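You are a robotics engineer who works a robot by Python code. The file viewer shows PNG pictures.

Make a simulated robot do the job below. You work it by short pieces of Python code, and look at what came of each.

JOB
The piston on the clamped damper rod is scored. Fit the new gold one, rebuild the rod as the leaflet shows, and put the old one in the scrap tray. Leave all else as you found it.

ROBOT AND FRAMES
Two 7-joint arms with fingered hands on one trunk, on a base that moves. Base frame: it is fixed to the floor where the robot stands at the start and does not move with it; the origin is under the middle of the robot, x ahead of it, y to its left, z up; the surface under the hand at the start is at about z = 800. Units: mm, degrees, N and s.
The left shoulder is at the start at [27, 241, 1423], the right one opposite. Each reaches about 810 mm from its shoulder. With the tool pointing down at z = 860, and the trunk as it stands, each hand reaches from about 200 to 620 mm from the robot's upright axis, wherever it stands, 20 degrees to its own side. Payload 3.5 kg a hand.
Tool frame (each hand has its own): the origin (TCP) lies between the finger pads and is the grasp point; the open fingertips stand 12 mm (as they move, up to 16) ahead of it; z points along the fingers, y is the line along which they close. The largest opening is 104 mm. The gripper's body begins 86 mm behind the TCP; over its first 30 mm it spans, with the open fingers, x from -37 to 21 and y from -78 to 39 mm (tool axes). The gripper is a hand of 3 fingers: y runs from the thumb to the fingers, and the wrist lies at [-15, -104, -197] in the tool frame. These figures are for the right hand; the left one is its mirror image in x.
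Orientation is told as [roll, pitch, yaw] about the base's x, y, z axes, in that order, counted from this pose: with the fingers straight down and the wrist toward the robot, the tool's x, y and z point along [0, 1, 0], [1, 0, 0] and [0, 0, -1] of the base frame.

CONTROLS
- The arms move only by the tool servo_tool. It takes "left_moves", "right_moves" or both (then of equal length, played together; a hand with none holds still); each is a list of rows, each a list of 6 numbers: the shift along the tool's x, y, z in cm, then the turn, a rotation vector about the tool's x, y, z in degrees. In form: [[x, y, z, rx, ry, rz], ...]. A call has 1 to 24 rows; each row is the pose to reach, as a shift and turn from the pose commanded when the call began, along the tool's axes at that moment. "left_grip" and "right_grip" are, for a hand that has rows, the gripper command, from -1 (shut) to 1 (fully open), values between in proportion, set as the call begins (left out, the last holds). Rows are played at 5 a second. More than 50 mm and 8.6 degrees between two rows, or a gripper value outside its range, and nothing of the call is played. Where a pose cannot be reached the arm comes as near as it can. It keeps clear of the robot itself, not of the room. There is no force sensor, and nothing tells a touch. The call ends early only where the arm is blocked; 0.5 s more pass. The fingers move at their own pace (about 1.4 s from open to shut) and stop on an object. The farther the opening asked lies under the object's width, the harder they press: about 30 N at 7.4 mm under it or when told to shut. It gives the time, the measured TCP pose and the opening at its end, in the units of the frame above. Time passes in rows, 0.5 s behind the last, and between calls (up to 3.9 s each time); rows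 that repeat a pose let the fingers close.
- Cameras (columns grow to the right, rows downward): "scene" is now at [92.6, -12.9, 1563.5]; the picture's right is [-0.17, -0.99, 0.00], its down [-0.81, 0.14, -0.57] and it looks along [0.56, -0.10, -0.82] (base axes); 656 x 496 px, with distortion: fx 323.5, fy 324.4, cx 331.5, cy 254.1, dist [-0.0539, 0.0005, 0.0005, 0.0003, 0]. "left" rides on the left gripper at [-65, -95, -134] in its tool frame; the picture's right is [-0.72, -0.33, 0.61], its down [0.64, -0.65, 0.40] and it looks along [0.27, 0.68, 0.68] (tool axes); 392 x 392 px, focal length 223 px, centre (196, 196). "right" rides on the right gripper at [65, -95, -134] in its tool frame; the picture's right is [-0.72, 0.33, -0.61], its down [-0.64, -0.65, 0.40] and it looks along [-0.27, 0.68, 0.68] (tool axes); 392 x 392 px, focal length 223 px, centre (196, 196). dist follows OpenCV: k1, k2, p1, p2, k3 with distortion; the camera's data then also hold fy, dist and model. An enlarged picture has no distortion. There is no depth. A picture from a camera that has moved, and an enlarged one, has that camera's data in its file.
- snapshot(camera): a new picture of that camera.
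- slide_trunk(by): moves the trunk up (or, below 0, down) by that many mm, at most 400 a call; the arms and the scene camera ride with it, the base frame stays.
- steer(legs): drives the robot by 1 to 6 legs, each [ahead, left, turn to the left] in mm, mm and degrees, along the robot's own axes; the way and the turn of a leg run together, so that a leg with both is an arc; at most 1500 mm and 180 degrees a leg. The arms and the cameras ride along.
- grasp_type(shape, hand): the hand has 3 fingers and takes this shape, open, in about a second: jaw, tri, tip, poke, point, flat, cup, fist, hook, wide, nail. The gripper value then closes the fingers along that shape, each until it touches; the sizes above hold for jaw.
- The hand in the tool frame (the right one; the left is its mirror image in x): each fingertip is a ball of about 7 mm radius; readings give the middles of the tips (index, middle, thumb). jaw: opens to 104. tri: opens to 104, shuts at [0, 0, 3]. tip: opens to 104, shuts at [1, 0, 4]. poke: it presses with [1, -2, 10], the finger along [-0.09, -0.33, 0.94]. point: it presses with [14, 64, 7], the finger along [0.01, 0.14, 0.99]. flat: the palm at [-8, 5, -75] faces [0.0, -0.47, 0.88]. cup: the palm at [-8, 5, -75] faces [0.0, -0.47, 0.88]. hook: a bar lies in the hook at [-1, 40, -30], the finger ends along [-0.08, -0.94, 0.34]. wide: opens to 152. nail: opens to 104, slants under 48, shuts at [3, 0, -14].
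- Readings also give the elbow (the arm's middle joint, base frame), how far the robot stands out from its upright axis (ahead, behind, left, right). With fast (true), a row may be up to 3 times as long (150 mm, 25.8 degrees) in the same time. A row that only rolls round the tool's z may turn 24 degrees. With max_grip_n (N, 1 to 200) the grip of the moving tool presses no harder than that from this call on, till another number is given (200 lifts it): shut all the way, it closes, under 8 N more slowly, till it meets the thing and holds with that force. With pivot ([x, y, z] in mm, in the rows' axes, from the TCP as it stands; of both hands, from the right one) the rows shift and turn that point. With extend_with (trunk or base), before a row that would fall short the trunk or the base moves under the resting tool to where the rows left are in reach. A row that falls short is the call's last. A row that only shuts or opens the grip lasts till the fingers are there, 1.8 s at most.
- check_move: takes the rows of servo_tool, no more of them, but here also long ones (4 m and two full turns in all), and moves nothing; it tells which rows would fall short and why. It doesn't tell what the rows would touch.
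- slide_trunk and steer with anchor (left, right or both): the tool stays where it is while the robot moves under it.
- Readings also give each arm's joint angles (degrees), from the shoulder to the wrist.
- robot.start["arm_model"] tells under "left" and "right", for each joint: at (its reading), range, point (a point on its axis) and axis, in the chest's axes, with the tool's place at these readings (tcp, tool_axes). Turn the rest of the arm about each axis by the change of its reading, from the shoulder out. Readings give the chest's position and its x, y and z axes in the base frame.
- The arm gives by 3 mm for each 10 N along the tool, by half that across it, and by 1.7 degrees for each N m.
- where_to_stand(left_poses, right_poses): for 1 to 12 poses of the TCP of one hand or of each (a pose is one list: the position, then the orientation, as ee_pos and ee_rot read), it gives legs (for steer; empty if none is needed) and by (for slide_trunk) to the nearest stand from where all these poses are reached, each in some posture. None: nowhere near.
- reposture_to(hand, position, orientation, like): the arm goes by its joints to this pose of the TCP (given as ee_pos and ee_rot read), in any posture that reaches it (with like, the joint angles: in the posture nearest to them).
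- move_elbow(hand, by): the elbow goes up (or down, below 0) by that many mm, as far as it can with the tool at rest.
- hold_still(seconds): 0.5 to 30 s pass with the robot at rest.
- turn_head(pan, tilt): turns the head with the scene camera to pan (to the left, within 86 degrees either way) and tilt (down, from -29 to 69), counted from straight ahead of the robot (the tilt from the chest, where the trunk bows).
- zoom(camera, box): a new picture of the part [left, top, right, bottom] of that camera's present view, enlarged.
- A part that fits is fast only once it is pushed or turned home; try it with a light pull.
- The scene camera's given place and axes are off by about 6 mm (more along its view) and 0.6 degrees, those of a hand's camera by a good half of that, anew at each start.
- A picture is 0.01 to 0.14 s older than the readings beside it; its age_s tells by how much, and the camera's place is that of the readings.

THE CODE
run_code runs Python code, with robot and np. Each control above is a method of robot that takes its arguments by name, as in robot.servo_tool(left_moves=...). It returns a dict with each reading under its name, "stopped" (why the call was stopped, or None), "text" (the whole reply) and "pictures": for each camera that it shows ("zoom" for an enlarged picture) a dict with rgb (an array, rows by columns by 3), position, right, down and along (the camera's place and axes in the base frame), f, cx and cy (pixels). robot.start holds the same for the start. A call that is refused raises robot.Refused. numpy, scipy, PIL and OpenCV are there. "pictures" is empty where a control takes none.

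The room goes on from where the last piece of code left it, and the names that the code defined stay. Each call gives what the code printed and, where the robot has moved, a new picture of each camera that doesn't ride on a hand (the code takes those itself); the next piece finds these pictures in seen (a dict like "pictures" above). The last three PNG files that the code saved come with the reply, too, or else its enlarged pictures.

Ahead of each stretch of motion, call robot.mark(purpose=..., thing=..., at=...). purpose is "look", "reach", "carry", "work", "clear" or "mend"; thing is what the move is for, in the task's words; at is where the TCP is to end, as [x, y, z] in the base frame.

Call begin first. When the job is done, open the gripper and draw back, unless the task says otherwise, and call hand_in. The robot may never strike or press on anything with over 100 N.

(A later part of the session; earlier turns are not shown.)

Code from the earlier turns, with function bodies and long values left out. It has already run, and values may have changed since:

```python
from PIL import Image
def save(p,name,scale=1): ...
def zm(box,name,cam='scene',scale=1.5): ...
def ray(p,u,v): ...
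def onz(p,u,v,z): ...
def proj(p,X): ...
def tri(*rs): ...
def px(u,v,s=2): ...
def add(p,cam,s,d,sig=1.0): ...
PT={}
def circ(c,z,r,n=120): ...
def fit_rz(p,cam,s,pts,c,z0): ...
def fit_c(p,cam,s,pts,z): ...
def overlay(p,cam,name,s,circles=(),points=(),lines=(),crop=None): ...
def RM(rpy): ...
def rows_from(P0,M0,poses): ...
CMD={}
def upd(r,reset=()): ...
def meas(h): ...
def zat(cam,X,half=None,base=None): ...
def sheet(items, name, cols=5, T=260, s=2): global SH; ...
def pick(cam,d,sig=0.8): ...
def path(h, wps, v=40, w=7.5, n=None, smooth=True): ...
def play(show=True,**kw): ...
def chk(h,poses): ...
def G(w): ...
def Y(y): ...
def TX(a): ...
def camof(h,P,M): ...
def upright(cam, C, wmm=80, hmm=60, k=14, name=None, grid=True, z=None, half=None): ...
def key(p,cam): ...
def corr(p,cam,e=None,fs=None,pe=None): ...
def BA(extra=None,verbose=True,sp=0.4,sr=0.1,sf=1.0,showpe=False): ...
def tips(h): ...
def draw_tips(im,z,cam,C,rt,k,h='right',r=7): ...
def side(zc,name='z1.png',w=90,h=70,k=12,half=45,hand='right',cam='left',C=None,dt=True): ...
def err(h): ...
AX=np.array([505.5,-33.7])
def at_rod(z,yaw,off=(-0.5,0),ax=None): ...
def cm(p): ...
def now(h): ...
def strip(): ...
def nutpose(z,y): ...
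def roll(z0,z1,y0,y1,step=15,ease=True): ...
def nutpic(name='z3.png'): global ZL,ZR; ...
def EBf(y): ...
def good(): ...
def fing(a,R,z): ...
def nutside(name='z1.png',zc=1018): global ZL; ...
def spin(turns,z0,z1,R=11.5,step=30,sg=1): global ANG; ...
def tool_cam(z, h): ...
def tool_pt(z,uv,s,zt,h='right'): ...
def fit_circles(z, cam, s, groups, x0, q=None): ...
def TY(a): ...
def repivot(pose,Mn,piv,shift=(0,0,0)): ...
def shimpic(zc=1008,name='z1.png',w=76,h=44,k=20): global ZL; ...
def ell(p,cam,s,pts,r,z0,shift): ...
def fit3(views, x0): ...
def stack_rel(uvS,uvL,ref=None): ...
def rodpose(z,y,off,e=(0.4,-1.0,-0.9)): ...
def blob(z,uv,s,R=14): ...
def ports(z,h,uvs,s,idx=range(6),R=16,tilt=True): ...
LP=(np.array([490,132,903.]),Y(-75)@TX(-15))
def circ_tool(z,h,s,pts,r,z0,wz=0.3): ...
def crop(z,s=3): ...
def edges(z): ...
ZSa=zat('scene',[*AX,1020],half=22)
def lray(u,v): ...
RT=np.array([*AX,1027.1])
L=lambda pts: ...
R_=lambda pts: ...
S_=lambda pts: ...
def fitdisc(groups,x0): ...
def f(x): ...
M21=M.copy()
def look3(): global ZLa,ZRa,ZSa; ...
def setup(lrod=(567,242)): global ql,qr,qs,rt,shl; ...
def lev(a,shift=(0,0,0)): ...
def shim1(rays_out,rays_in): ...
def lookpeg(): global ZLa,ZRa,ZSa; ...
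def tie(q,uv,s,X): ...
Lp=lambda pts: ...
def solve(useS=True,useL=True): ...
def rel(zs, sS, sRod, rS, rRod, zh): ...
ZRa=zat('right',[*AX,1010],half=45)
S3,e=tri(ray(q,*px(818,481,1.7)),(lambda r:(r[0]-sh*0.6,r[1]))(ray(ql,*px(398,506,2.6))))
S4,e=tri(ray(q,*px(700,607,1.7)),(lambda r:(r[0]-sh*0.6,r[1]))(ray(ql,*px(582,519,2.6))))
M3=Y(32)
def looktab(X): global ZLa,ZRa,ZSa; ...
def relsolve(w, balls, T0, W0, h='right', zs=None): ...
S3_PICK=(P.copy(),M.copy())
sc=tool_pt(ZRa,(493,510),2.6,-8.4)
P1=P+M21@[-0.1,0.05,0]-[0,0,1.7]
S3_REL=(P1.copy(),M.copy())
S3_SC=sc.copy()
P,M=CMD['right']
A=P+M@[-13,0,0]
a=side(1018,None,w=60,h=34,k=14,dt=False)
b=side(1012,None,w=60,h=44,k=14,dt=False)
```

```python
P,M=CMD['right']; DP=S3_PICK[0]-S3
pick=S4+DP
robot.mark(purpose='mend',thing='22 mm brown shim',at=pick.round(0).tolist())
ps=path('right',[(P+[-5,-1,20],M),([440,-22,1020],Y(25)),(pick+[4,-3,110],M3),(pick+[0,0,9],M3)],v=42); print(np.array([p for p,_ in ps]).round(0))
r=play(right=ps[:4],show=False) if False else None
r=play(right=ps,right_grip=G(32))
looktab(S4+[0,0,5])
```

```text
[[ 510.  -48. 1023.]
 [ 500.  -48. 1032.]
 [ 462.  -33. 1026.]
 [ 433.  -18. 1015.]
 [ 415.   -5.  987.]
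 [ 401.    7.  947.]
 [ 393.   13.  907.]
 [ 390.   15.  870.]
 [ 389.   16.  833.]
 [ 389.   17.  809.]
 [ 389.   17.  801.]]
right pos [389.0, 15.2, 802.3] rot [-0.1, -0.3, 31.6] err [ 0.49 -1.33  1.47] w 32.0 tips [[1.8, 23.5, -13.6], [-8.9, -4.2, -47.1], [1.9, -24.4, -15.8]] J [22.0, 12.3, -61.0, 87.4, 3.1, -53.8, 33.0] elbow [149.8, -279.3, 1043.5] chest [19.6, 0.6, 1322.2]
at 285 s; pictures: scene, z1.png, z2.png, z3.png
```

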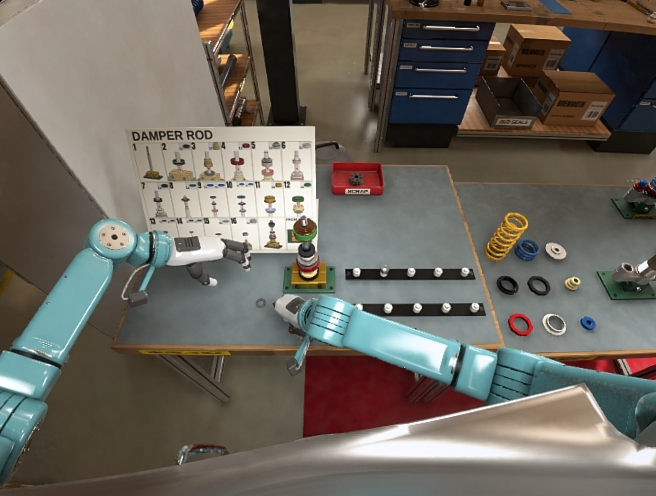

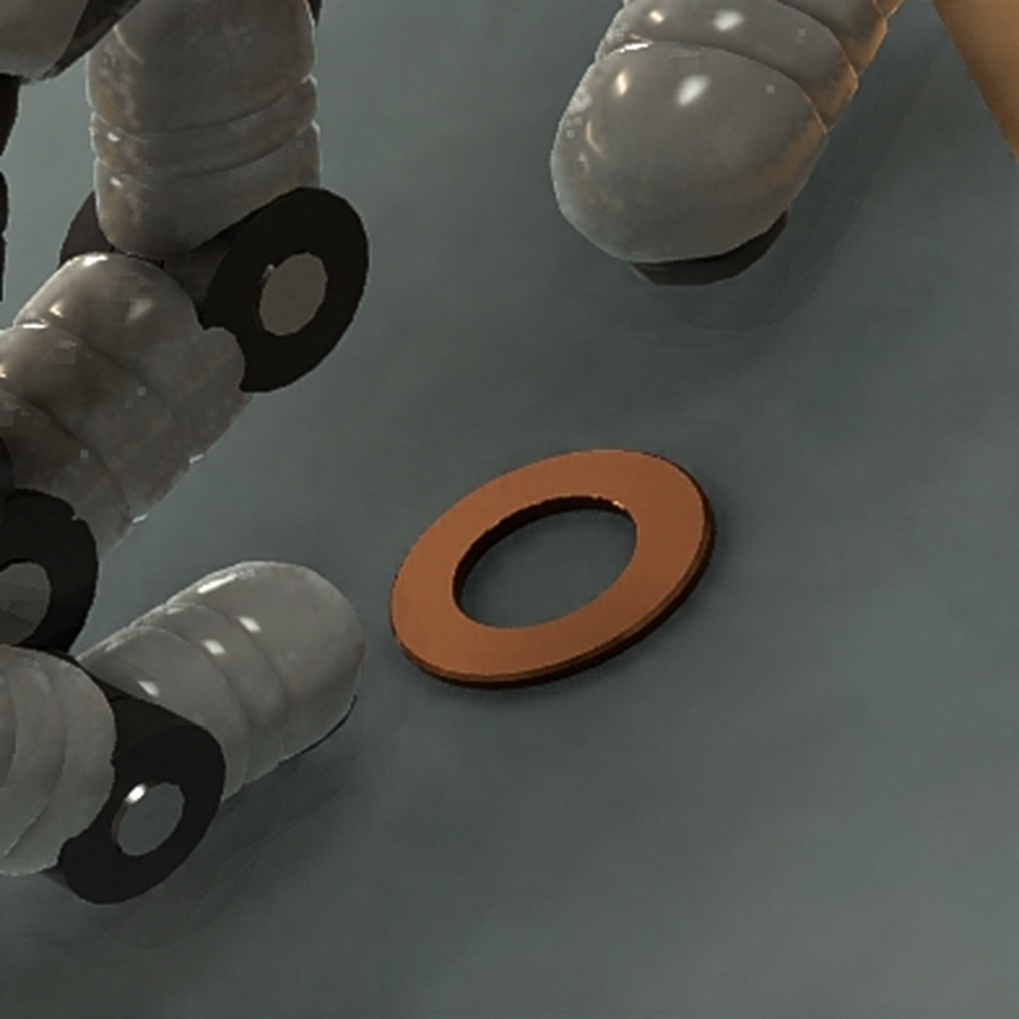

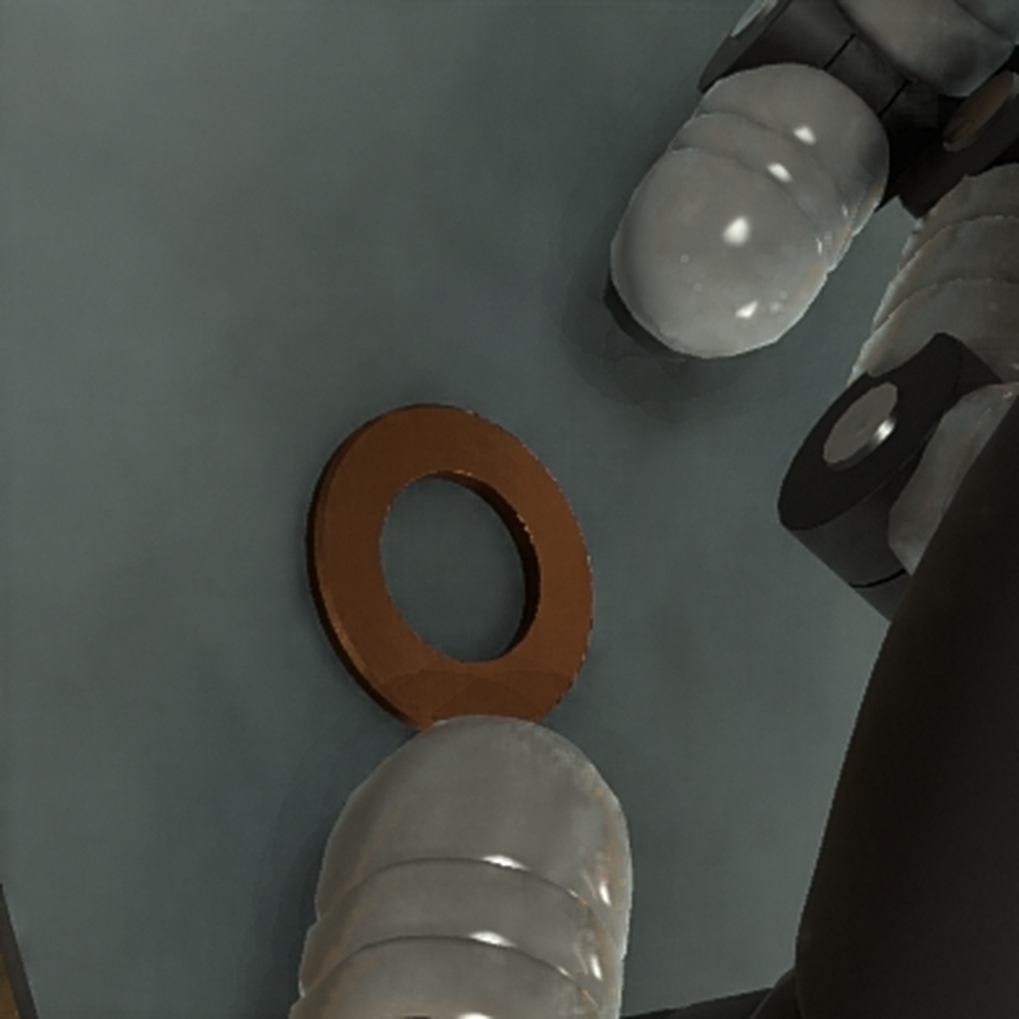

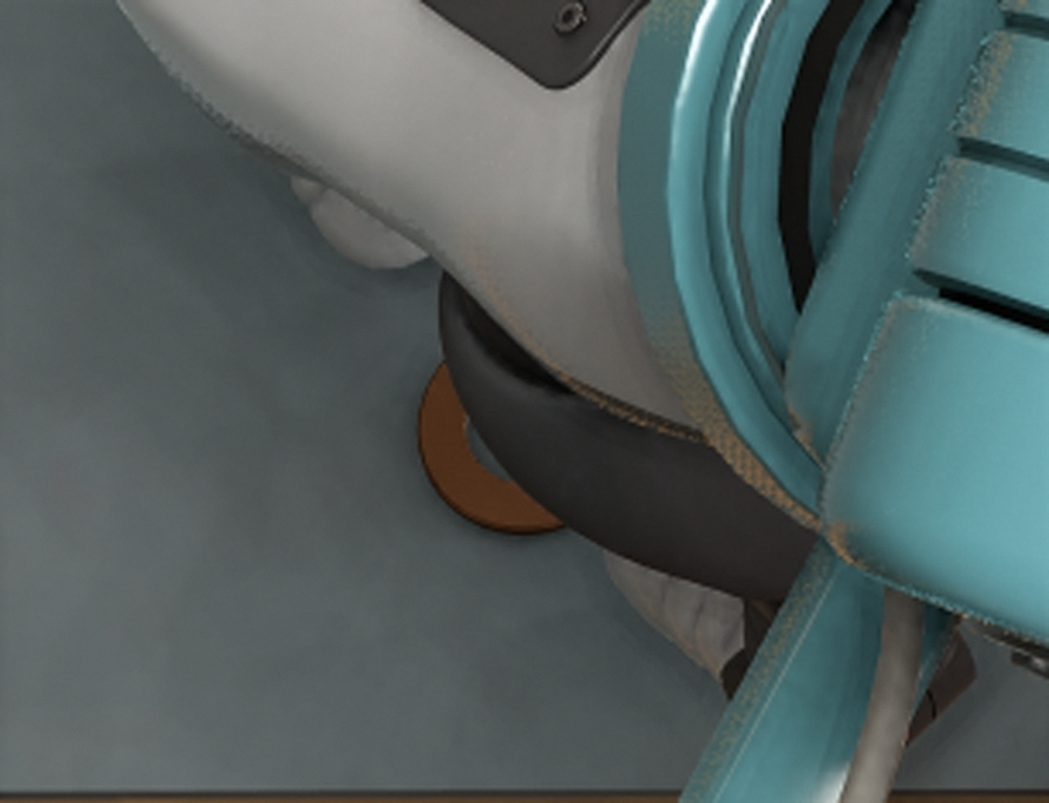

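```python
T0=[[1.9,23.3,-13.6],[1.8,-24.2,-15.0]]
W,B,e=relsolve({'right':(460,566),'left':(546,562)},{'right':{0:(717,252),1:(478,868)},'left':{0:(272,655),1:(665,150)}},T0,[0,0,0]); print(W,B,e)
Pn,Mn=now('right'); print('by readings',Mn.T@(S4-Pn))
P,M=CMD['right']; dz=W[2]+1.75+6.7+0.8; print(dz)
P1=P+M@[W[0]-2.3,W[1]+0.3,0]
assert 7<dz<12 and np.linalg.norm(P1-P)<3
r=play(right=[(P1-[0,0,d_],M) for d_ in(dz*.35,dz*.8,dz)],show=False)
P2=CMD['right'][0]; S4_PICK=(P2.copy(),M.copy())
r=play(right=[(P2,M)]*5,right_grip=-1,max_grip_n=5)
robot.mark(purpose='carry',thing='22 mm brown shim',at=[505,-33,1020])
r=play(right=[(P2+[0,0,d_],M) for d_ in(3,9,15,18)])
looktab(S4+[0,0,18])
```

```text
[2.94 1.61 1.26] [[  2.4   23.07 -13.91]
 [  1.57 -23.59 -14.96]] 1.17
by readings [ 4.56  2.18 -1.16]
10.510000000000002
right pos [390.6, 18.6, 794.2] rot [0.1, -0.6, 31.6] err [0.81 0.51 3.88] w 16.4 tips [[2.8, 14.9, -13.9], [-8.8, -4.4, -49.7], [2.3, -16.8, -15.1]] J [22.0, 11.2, -61.1, 84.3, 2.5, -51.5, 33.1] elbow [149.9, -274.9, 1041.2] chest [19.2, 0.4, 1322.2]
right pos [392.2, 18.2, 809.1] rot [0.0, -0.5, 31.6] err [2.41 0.11 0.78] w 16.1 tips [[3.0, 14.9, -12.5], [-7.5, -2.9, -56.7], [2.3, -16.8, -15.1]] J [22.3, 12.0, -60.6, 88.1, 3.4, -54.9, 32.6] elbow [153.0, -279.2, 1043.6] chest [19.6, 0.5, 1322.2]
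at 289 s; pictures: scene, z1.png, z2.png, z3.png
```

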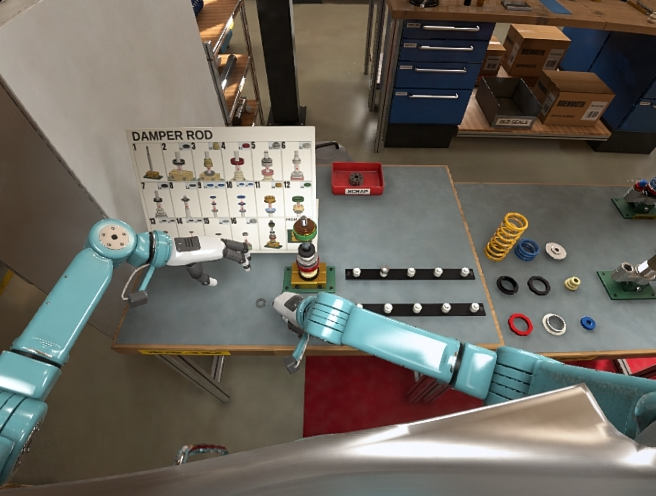

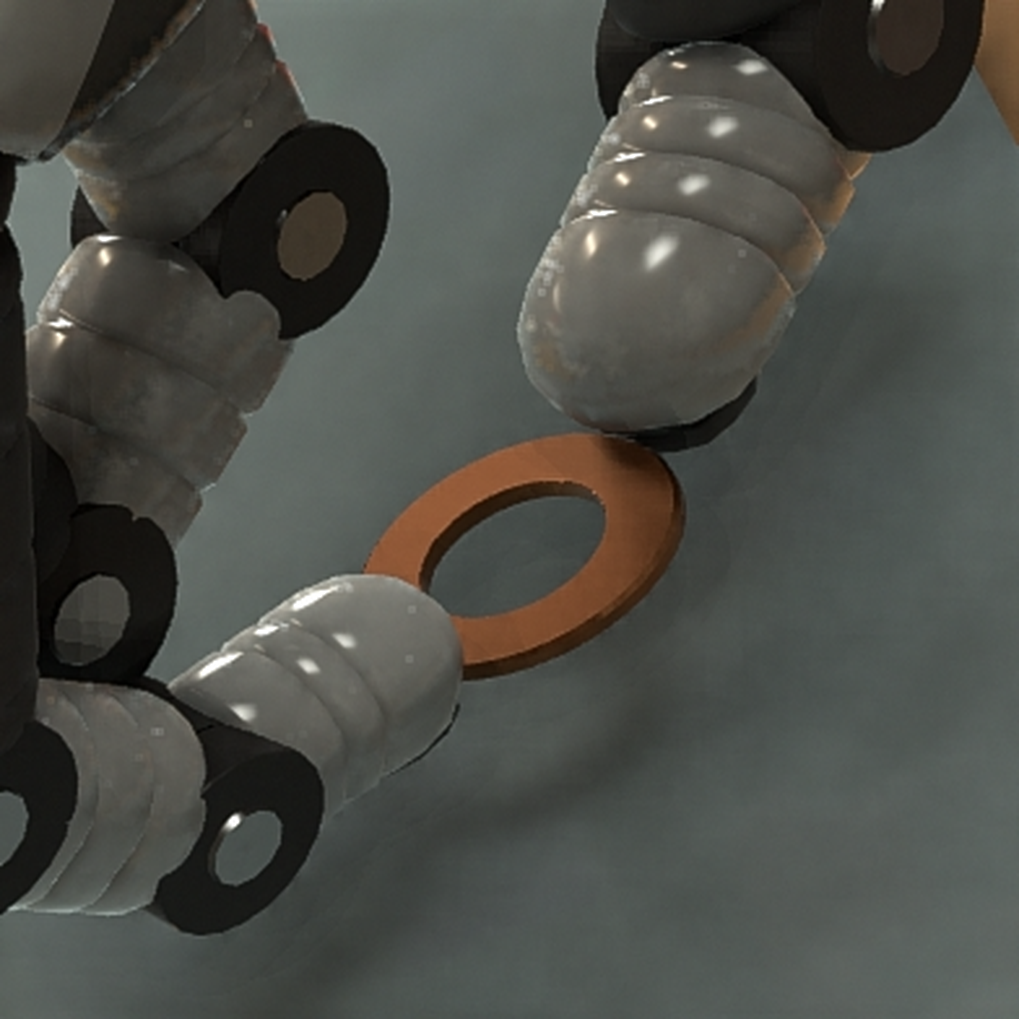

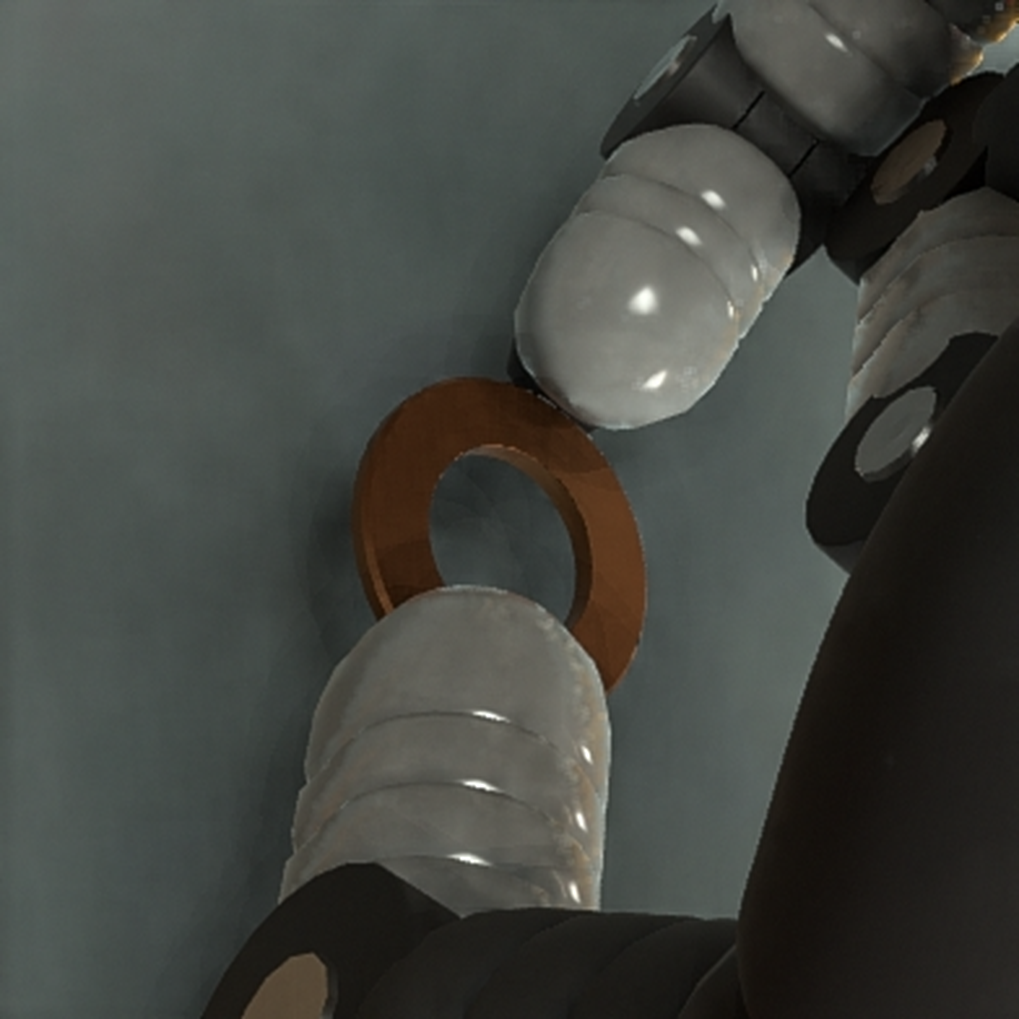

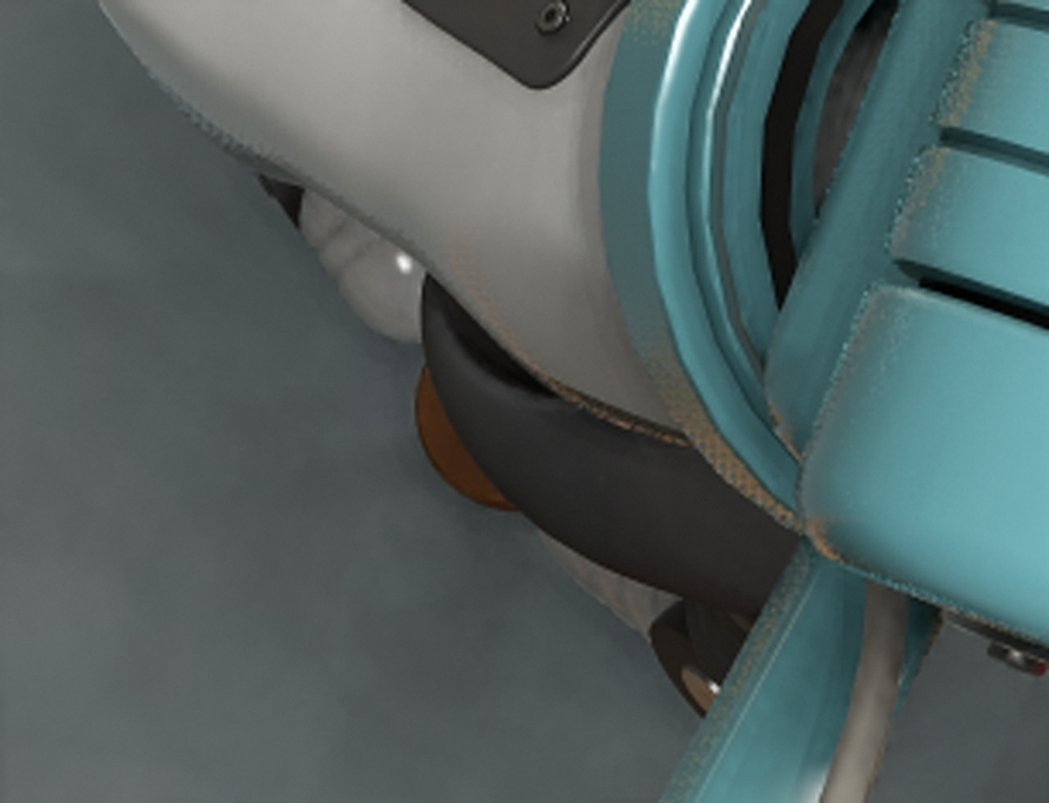

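```python
sc=tool_pt(ZRa,(511,544),2.6,-8.4); print(sc)
tgt=(S3_REL[0]+M21@((S3_SC-sc)*[1,1,0])+[0,0,6.0],Y(21))
ps=path('right',[([398,12,900],Y(30)),([426,-6,1005],Y(26)),([468,-25,1038],Y(22)),(tgt[0]+[-3,0,11],Y(21)),tgt],v=28)
r=play(right=ps)
look3()
```

```text
[ 1.58 -0.03 -8.4 ]
right pos [506.1, -35.6, 1024.1] rot [-0.2, -0.2, 20.9] err [ 0.56 -0.9   1.9 ] w 16.0 tips [[3.0, 14.9, -12.5], [-7.5, -2.9, -56.7], [2.3, -16.8, -15.1]] J [43.2, 11.7, -44.4, 99.9, 20.4, -86.2, 28.5] elbow [247.8, -282.6, 1107.7] chest [19.8, -0.8, 1324.1]
at 292 s; pictures: scene, z1.png, z2.png, z3.png
```

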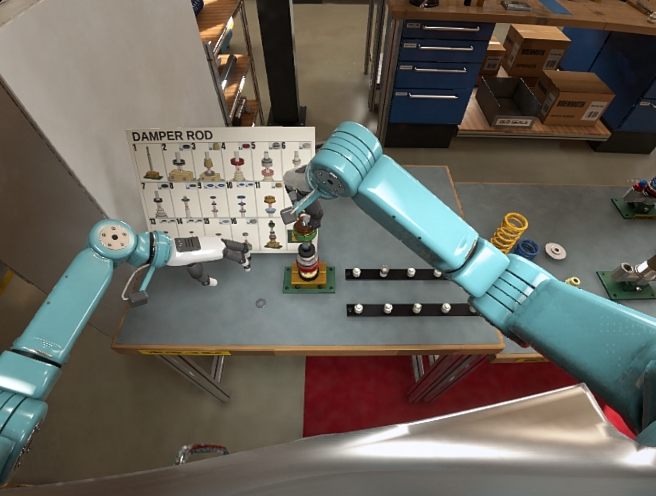

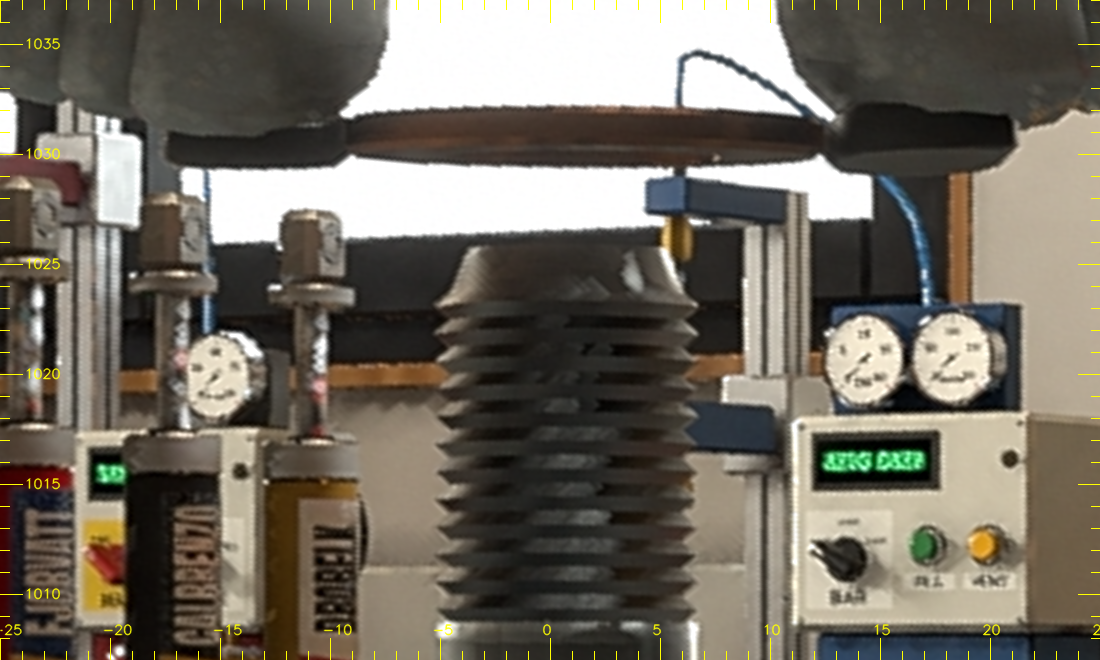

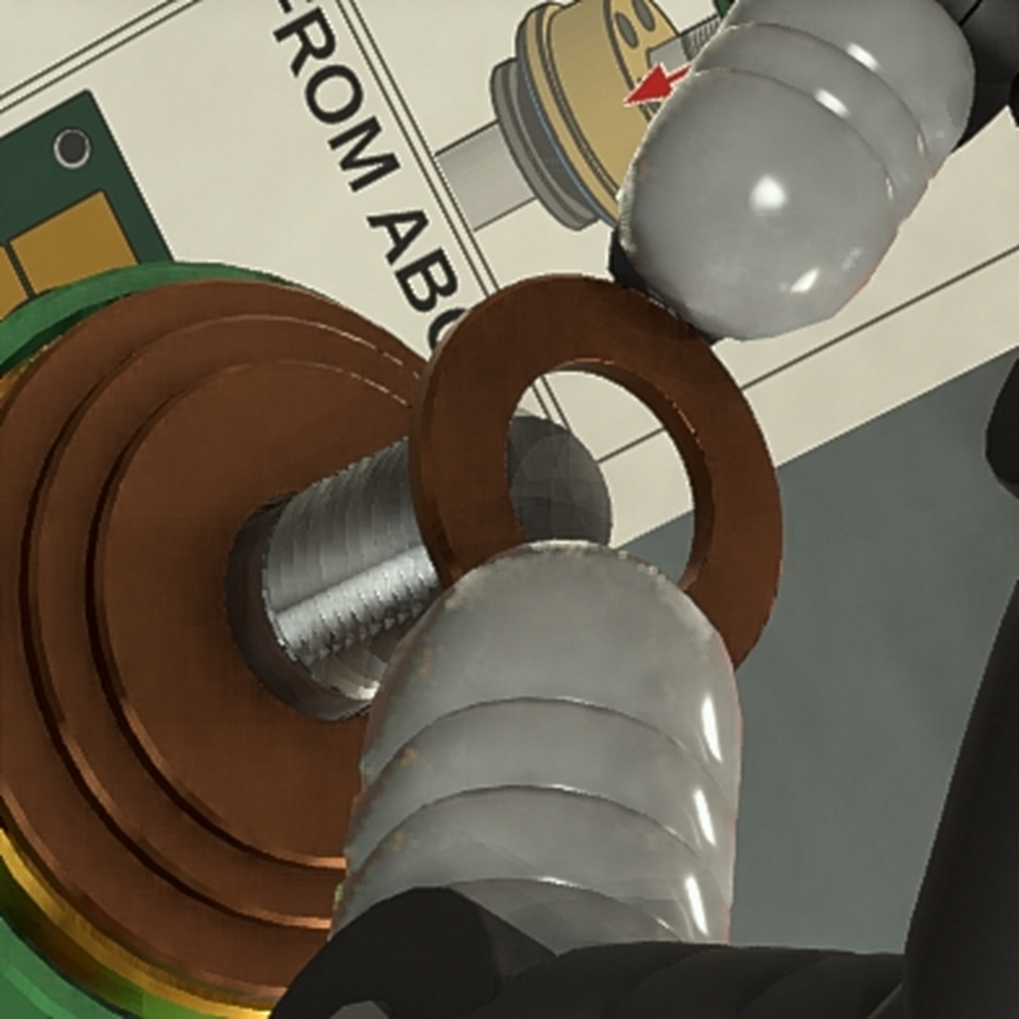

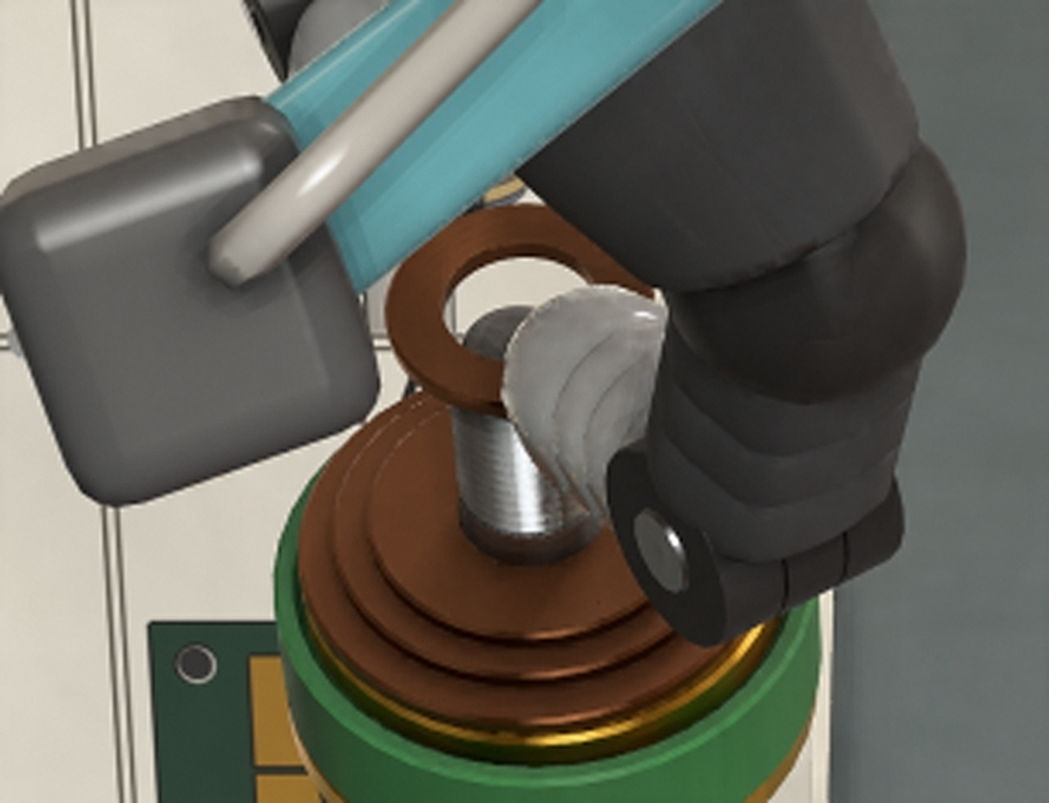

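```python
SROD=[([(464,344),(478,319),(521,306)],0,4.3),([(461,510),(530,563),(480,546),(590,544)],-20.9,6.3)]
def rel2(sS,sRod,rS,rRod,zh):
    o=[]
    for z,cam,s,hole,rod in[(ZSa,'scene',1.6,sS,sRod),(ZRa,'right',2.6,rS,rRod)]:
        a,ra=fit_circles(z,cam,s,hole,[*AX,RT[2]+zh]); b,rb=fit_circles(z,cam,s,rod,RT); o.append((M21.T@(a-b))[:2]); print(cam,o[-1].round(2),np.abs(ra).max().round(2),np.abs(rb).max().round(2))
    return np.mean(o,0)
o=rel2([([(443,304),(524,241),(465,262),(467,342),(495,357),(580,258)],0,6.3),([(388,300),(420,240),(520,205),(440,380)],0,10.8)],SROD,
    [([(505,460),(713,500),(585,359),(535,385),(670,395),(520,530),(700,565)],0,6.3)],
    [([(525,415),(578,440),(610,515),(598,470)],0,4.3)],4.0+1.75)
P,M=CMD['right']; P1=P+M21@[-o[0]*0.9,0.75,0]
r=play(right=[(P1-[0,0,d_],M) for d_ in(1.5,3.7,5.4)])
look3()
```

```text
scene [-0.25 -0.88] 0.37 0.41
right [-0.43 -0.69] 0.25 0.05
right pos [507.4, -34.9, 1016.1] rot [-0.3, -0.2, 20.9] err [ 1.27 -0.76 -0.7 ] w 15.9 tips [[2.8, 14.2, -14.4], [-7.5, -2.9, -56.7], [2.3, -17.0, -14.4]] J [42.8, 11.6, -44.6, 99.1, 20.0, -85.2, 28.5] elbow [249.0, -281.2, 1104.1] chest [19.7, -0.8, 1324.1]
at 293 s; pictures: scene, z1.png, z2.png, z3.png
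```

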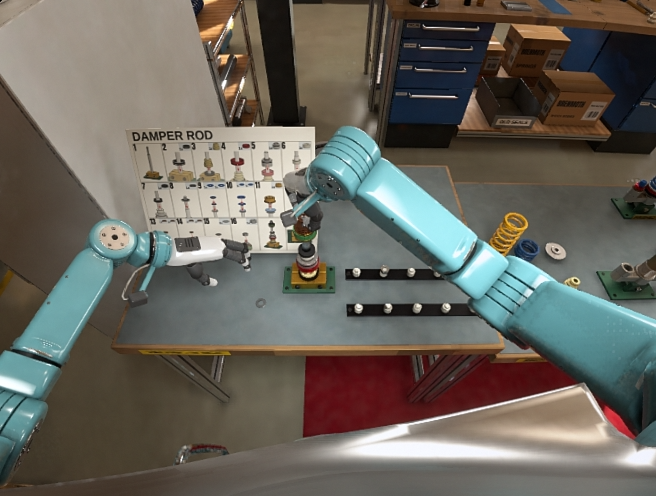

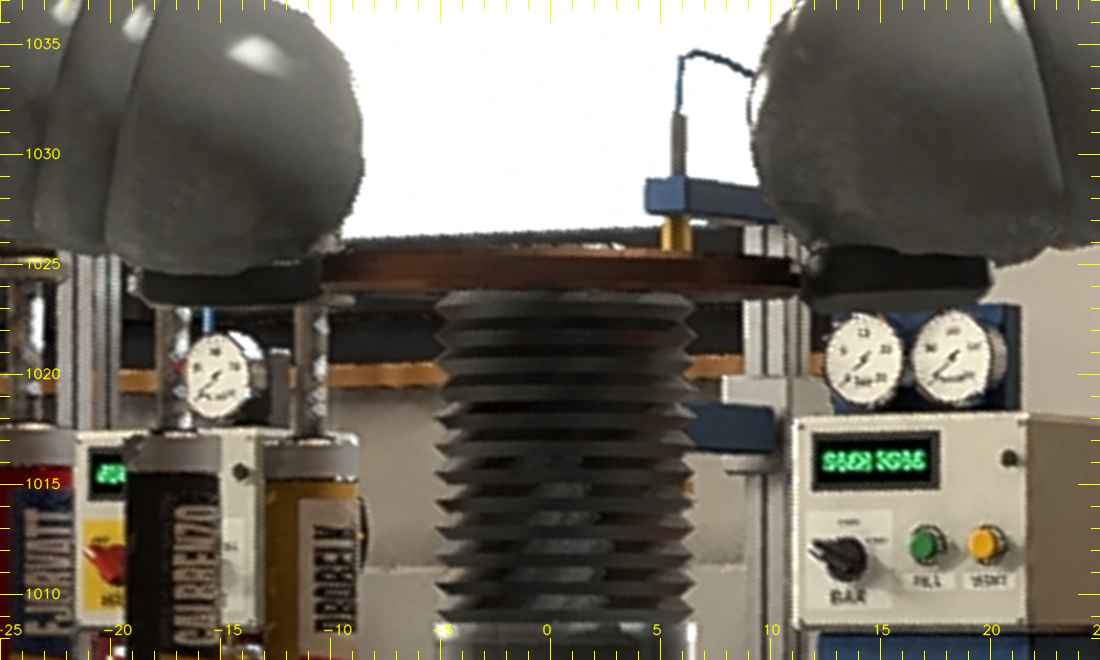

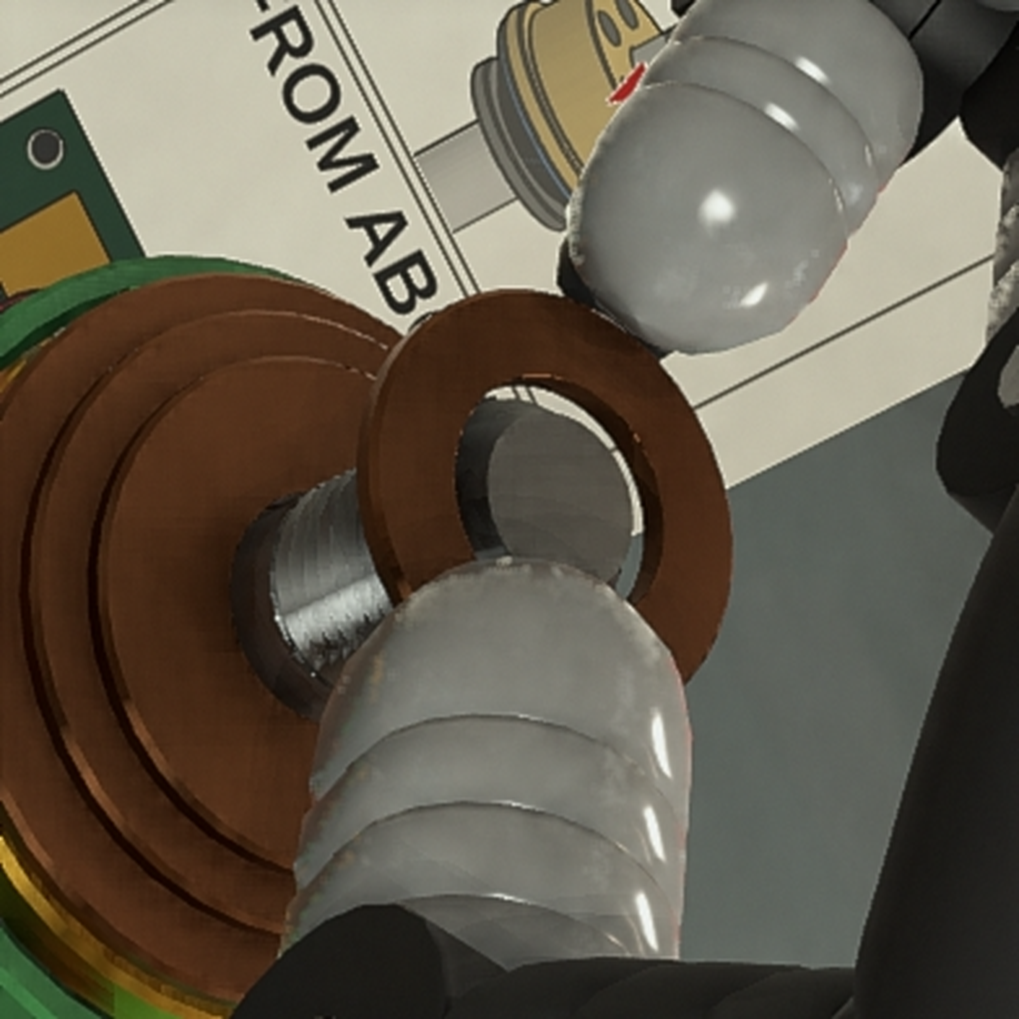

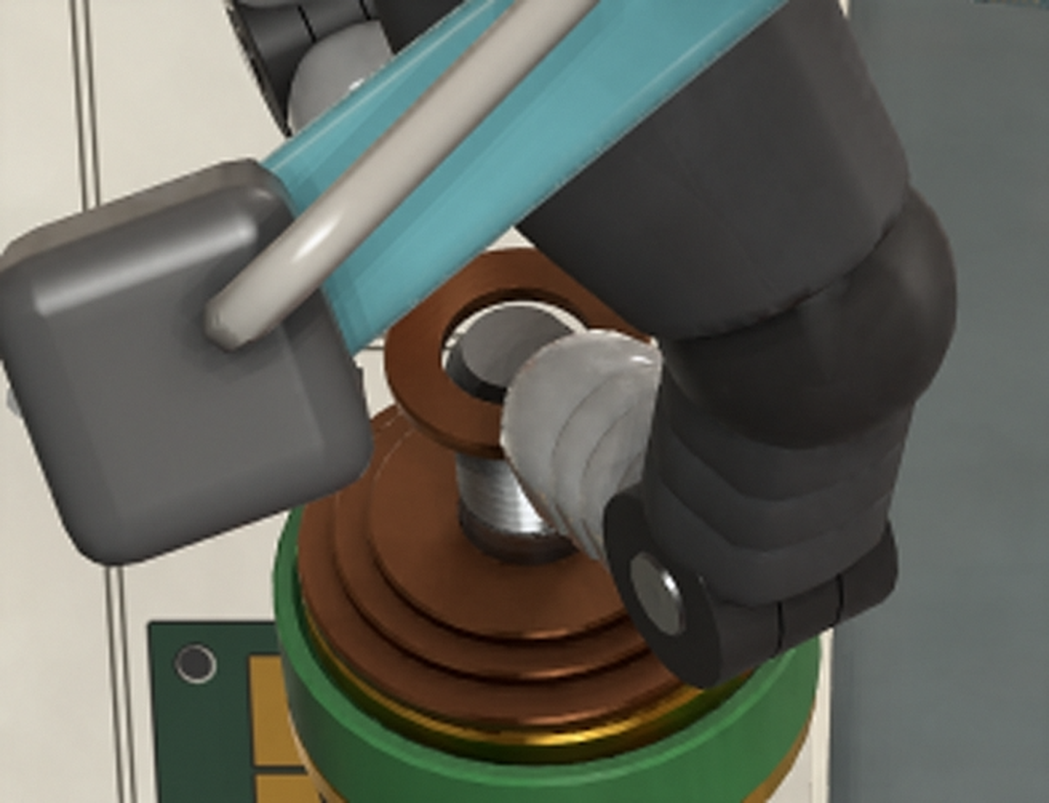

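```python
P,M=CMD['right']; P1=P+M21@[0,-0.2,0]; S4_REL=(P1.copy(),M.copy()); S4_SC=sc.copy()
r=play(right=[(P1-[0,0,d_],M) for d_ in(0.8,2,3.2)],show=False)
a=upright('left',[*PT['rod'][:2],1022],50,30,22,half=33)[0]; Image.fromarray(a).save('z2.png')
P1=CMD['right'][0]
robot.mark(purpose='clear',thing='22 mm brown shim',at=P1.round(0).tolist())
r=play(right=[(P1,M)]*2,right_grip=G(34))
side(1012,'z1.png',w=76,h=44,k=14,dt=False)
```

```text
right pos [506.5, -34.8, 1013.2] rot [-0.2, -0.2, 20.9] err [ 0.55 -0.58 -0.4 ] w 33.5 tips [[1.7, 24.1, -13.4], [-7.6, -3.5, -48.4], [2.4, -25.2, -14.6]] J [42.3, 11.7, -44.8, 99.0, 19.7, -84.6, 28.5] elbow [244.8, -282.8, 1106.8] chest [19.8, -0.8, 1324.1]
at 296 s; pictures: scene, z2.png, z1.png
```

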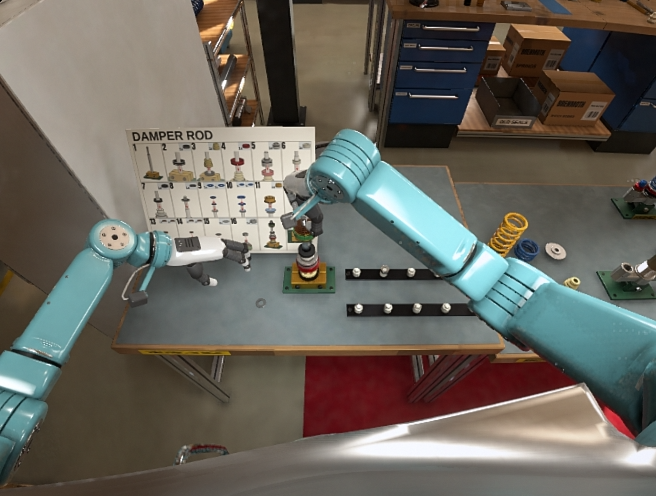

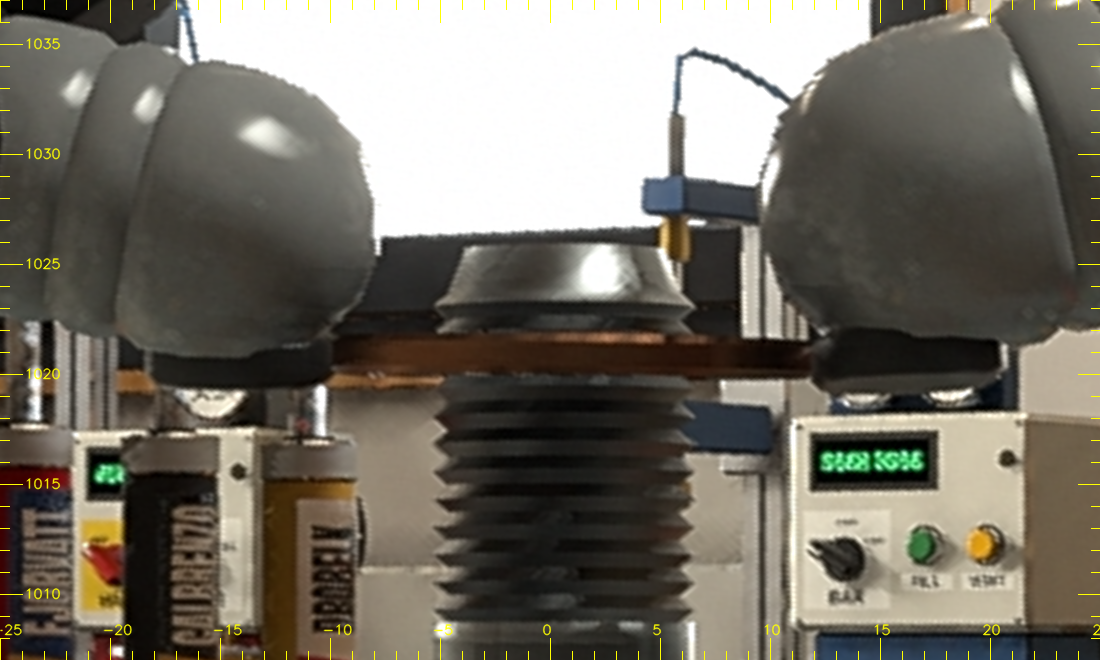

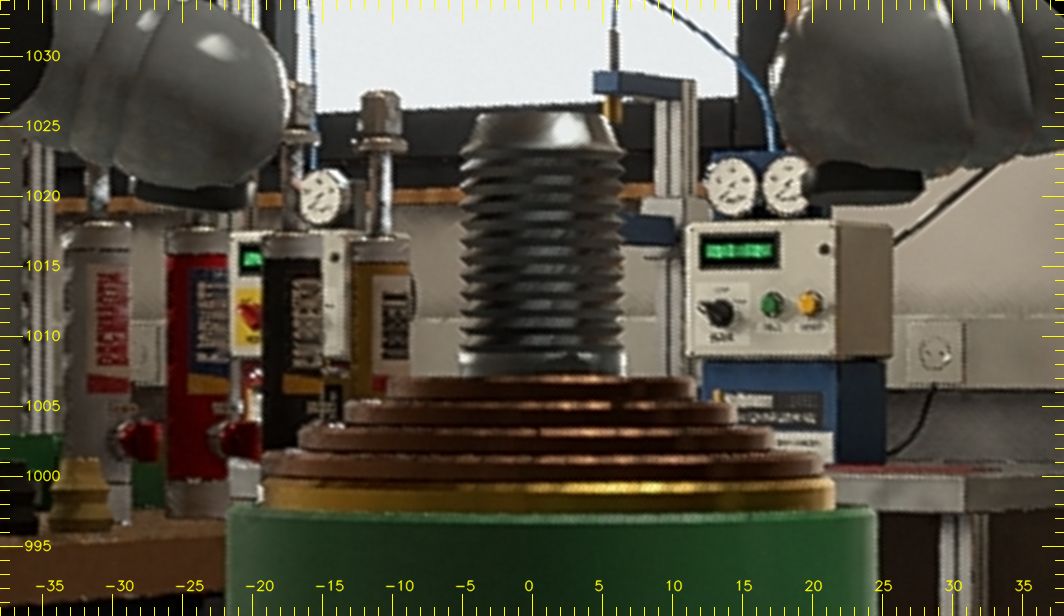

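```python
P,M=CMD['right']; MW=Y(35); WS=np.array([464.0,86.1,803.6])
pick=np.array([WS[0],WS[1],791.3])+Y(3)@Y(0).T@((S4_PICK[0]-S4)*[1,1,0])
robot.mark(purpose='mend',thing='washer',at=pick.round(0).tolist())
LP2=(np.array([459,208,903.]),LP[1])
pr=path('right',[(P+[-4,2,17],M),([470,12,1025],Y(26)),(pick+[-6,-14,120],MW),(pick+[0,0,9],MW)],v=38); print(np.array([p for p,_ in pr]).round(0))
pl=path('left',[LP2],n=5); chk('right',pr)
r=play(right=pr,left=pl)
looktab(WS+[0,0,5])
```

```text
[[ 505.  -34. 1023.]
 [ 496.  -26. 1030.]
 [ 472.    7. 1026.]
 [ 466.   30. 1012.]
 [ 462.   49.  979.]
 [ 460.   64.  938.]
 [ 460.   73.  902.]
 [ 460.   80.  866.]
 [ 463.   84.  831.]
 [ 465.   85.  808.]
 [ 465.   85.  800.]]
every row is in reach
right fingertips at the last pose, as now bent (base frame): [[486.0, 101.0, 815.0], [469.0, 77.0, 850.0], [446.0, 73.0, 816.0]]
left pos [459.0, 209.4, 906.4] rot [0.2, -14.8, -75.0] err [0.  1.4 3.4] w 62.4 tips [[-8.5, 37.9, 3.9], [9.8, 37.8, 4.0], [0.1, -39.9, 2.8]] J [25.1, 35.2, -24.4, 79.4, 88.5, -67.4, -72.6] elbow [155.9, 404.7, 1097.3] chest [19.8, -0.9, 1323.8]
right pos [466.4, 89.0, 802.9] rot [0.1, -0.2, 34.7] err [0.92 3.77 2.6 ] w 33.4 tips [[1.7, 24.1, -13.4], [-8.5, -4.1, -46.7], [2.4, -25.2, -14.6]] J [41.0, -3.8, -71.1, 54.5, 16.3, -41.6, 32.4] elbow [230.0, -193.9, 1092.3] chest [19.8, -0.9, 1323.8]
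at 298 s; pictures: scene, z1.png, z2.png, z3.png
```

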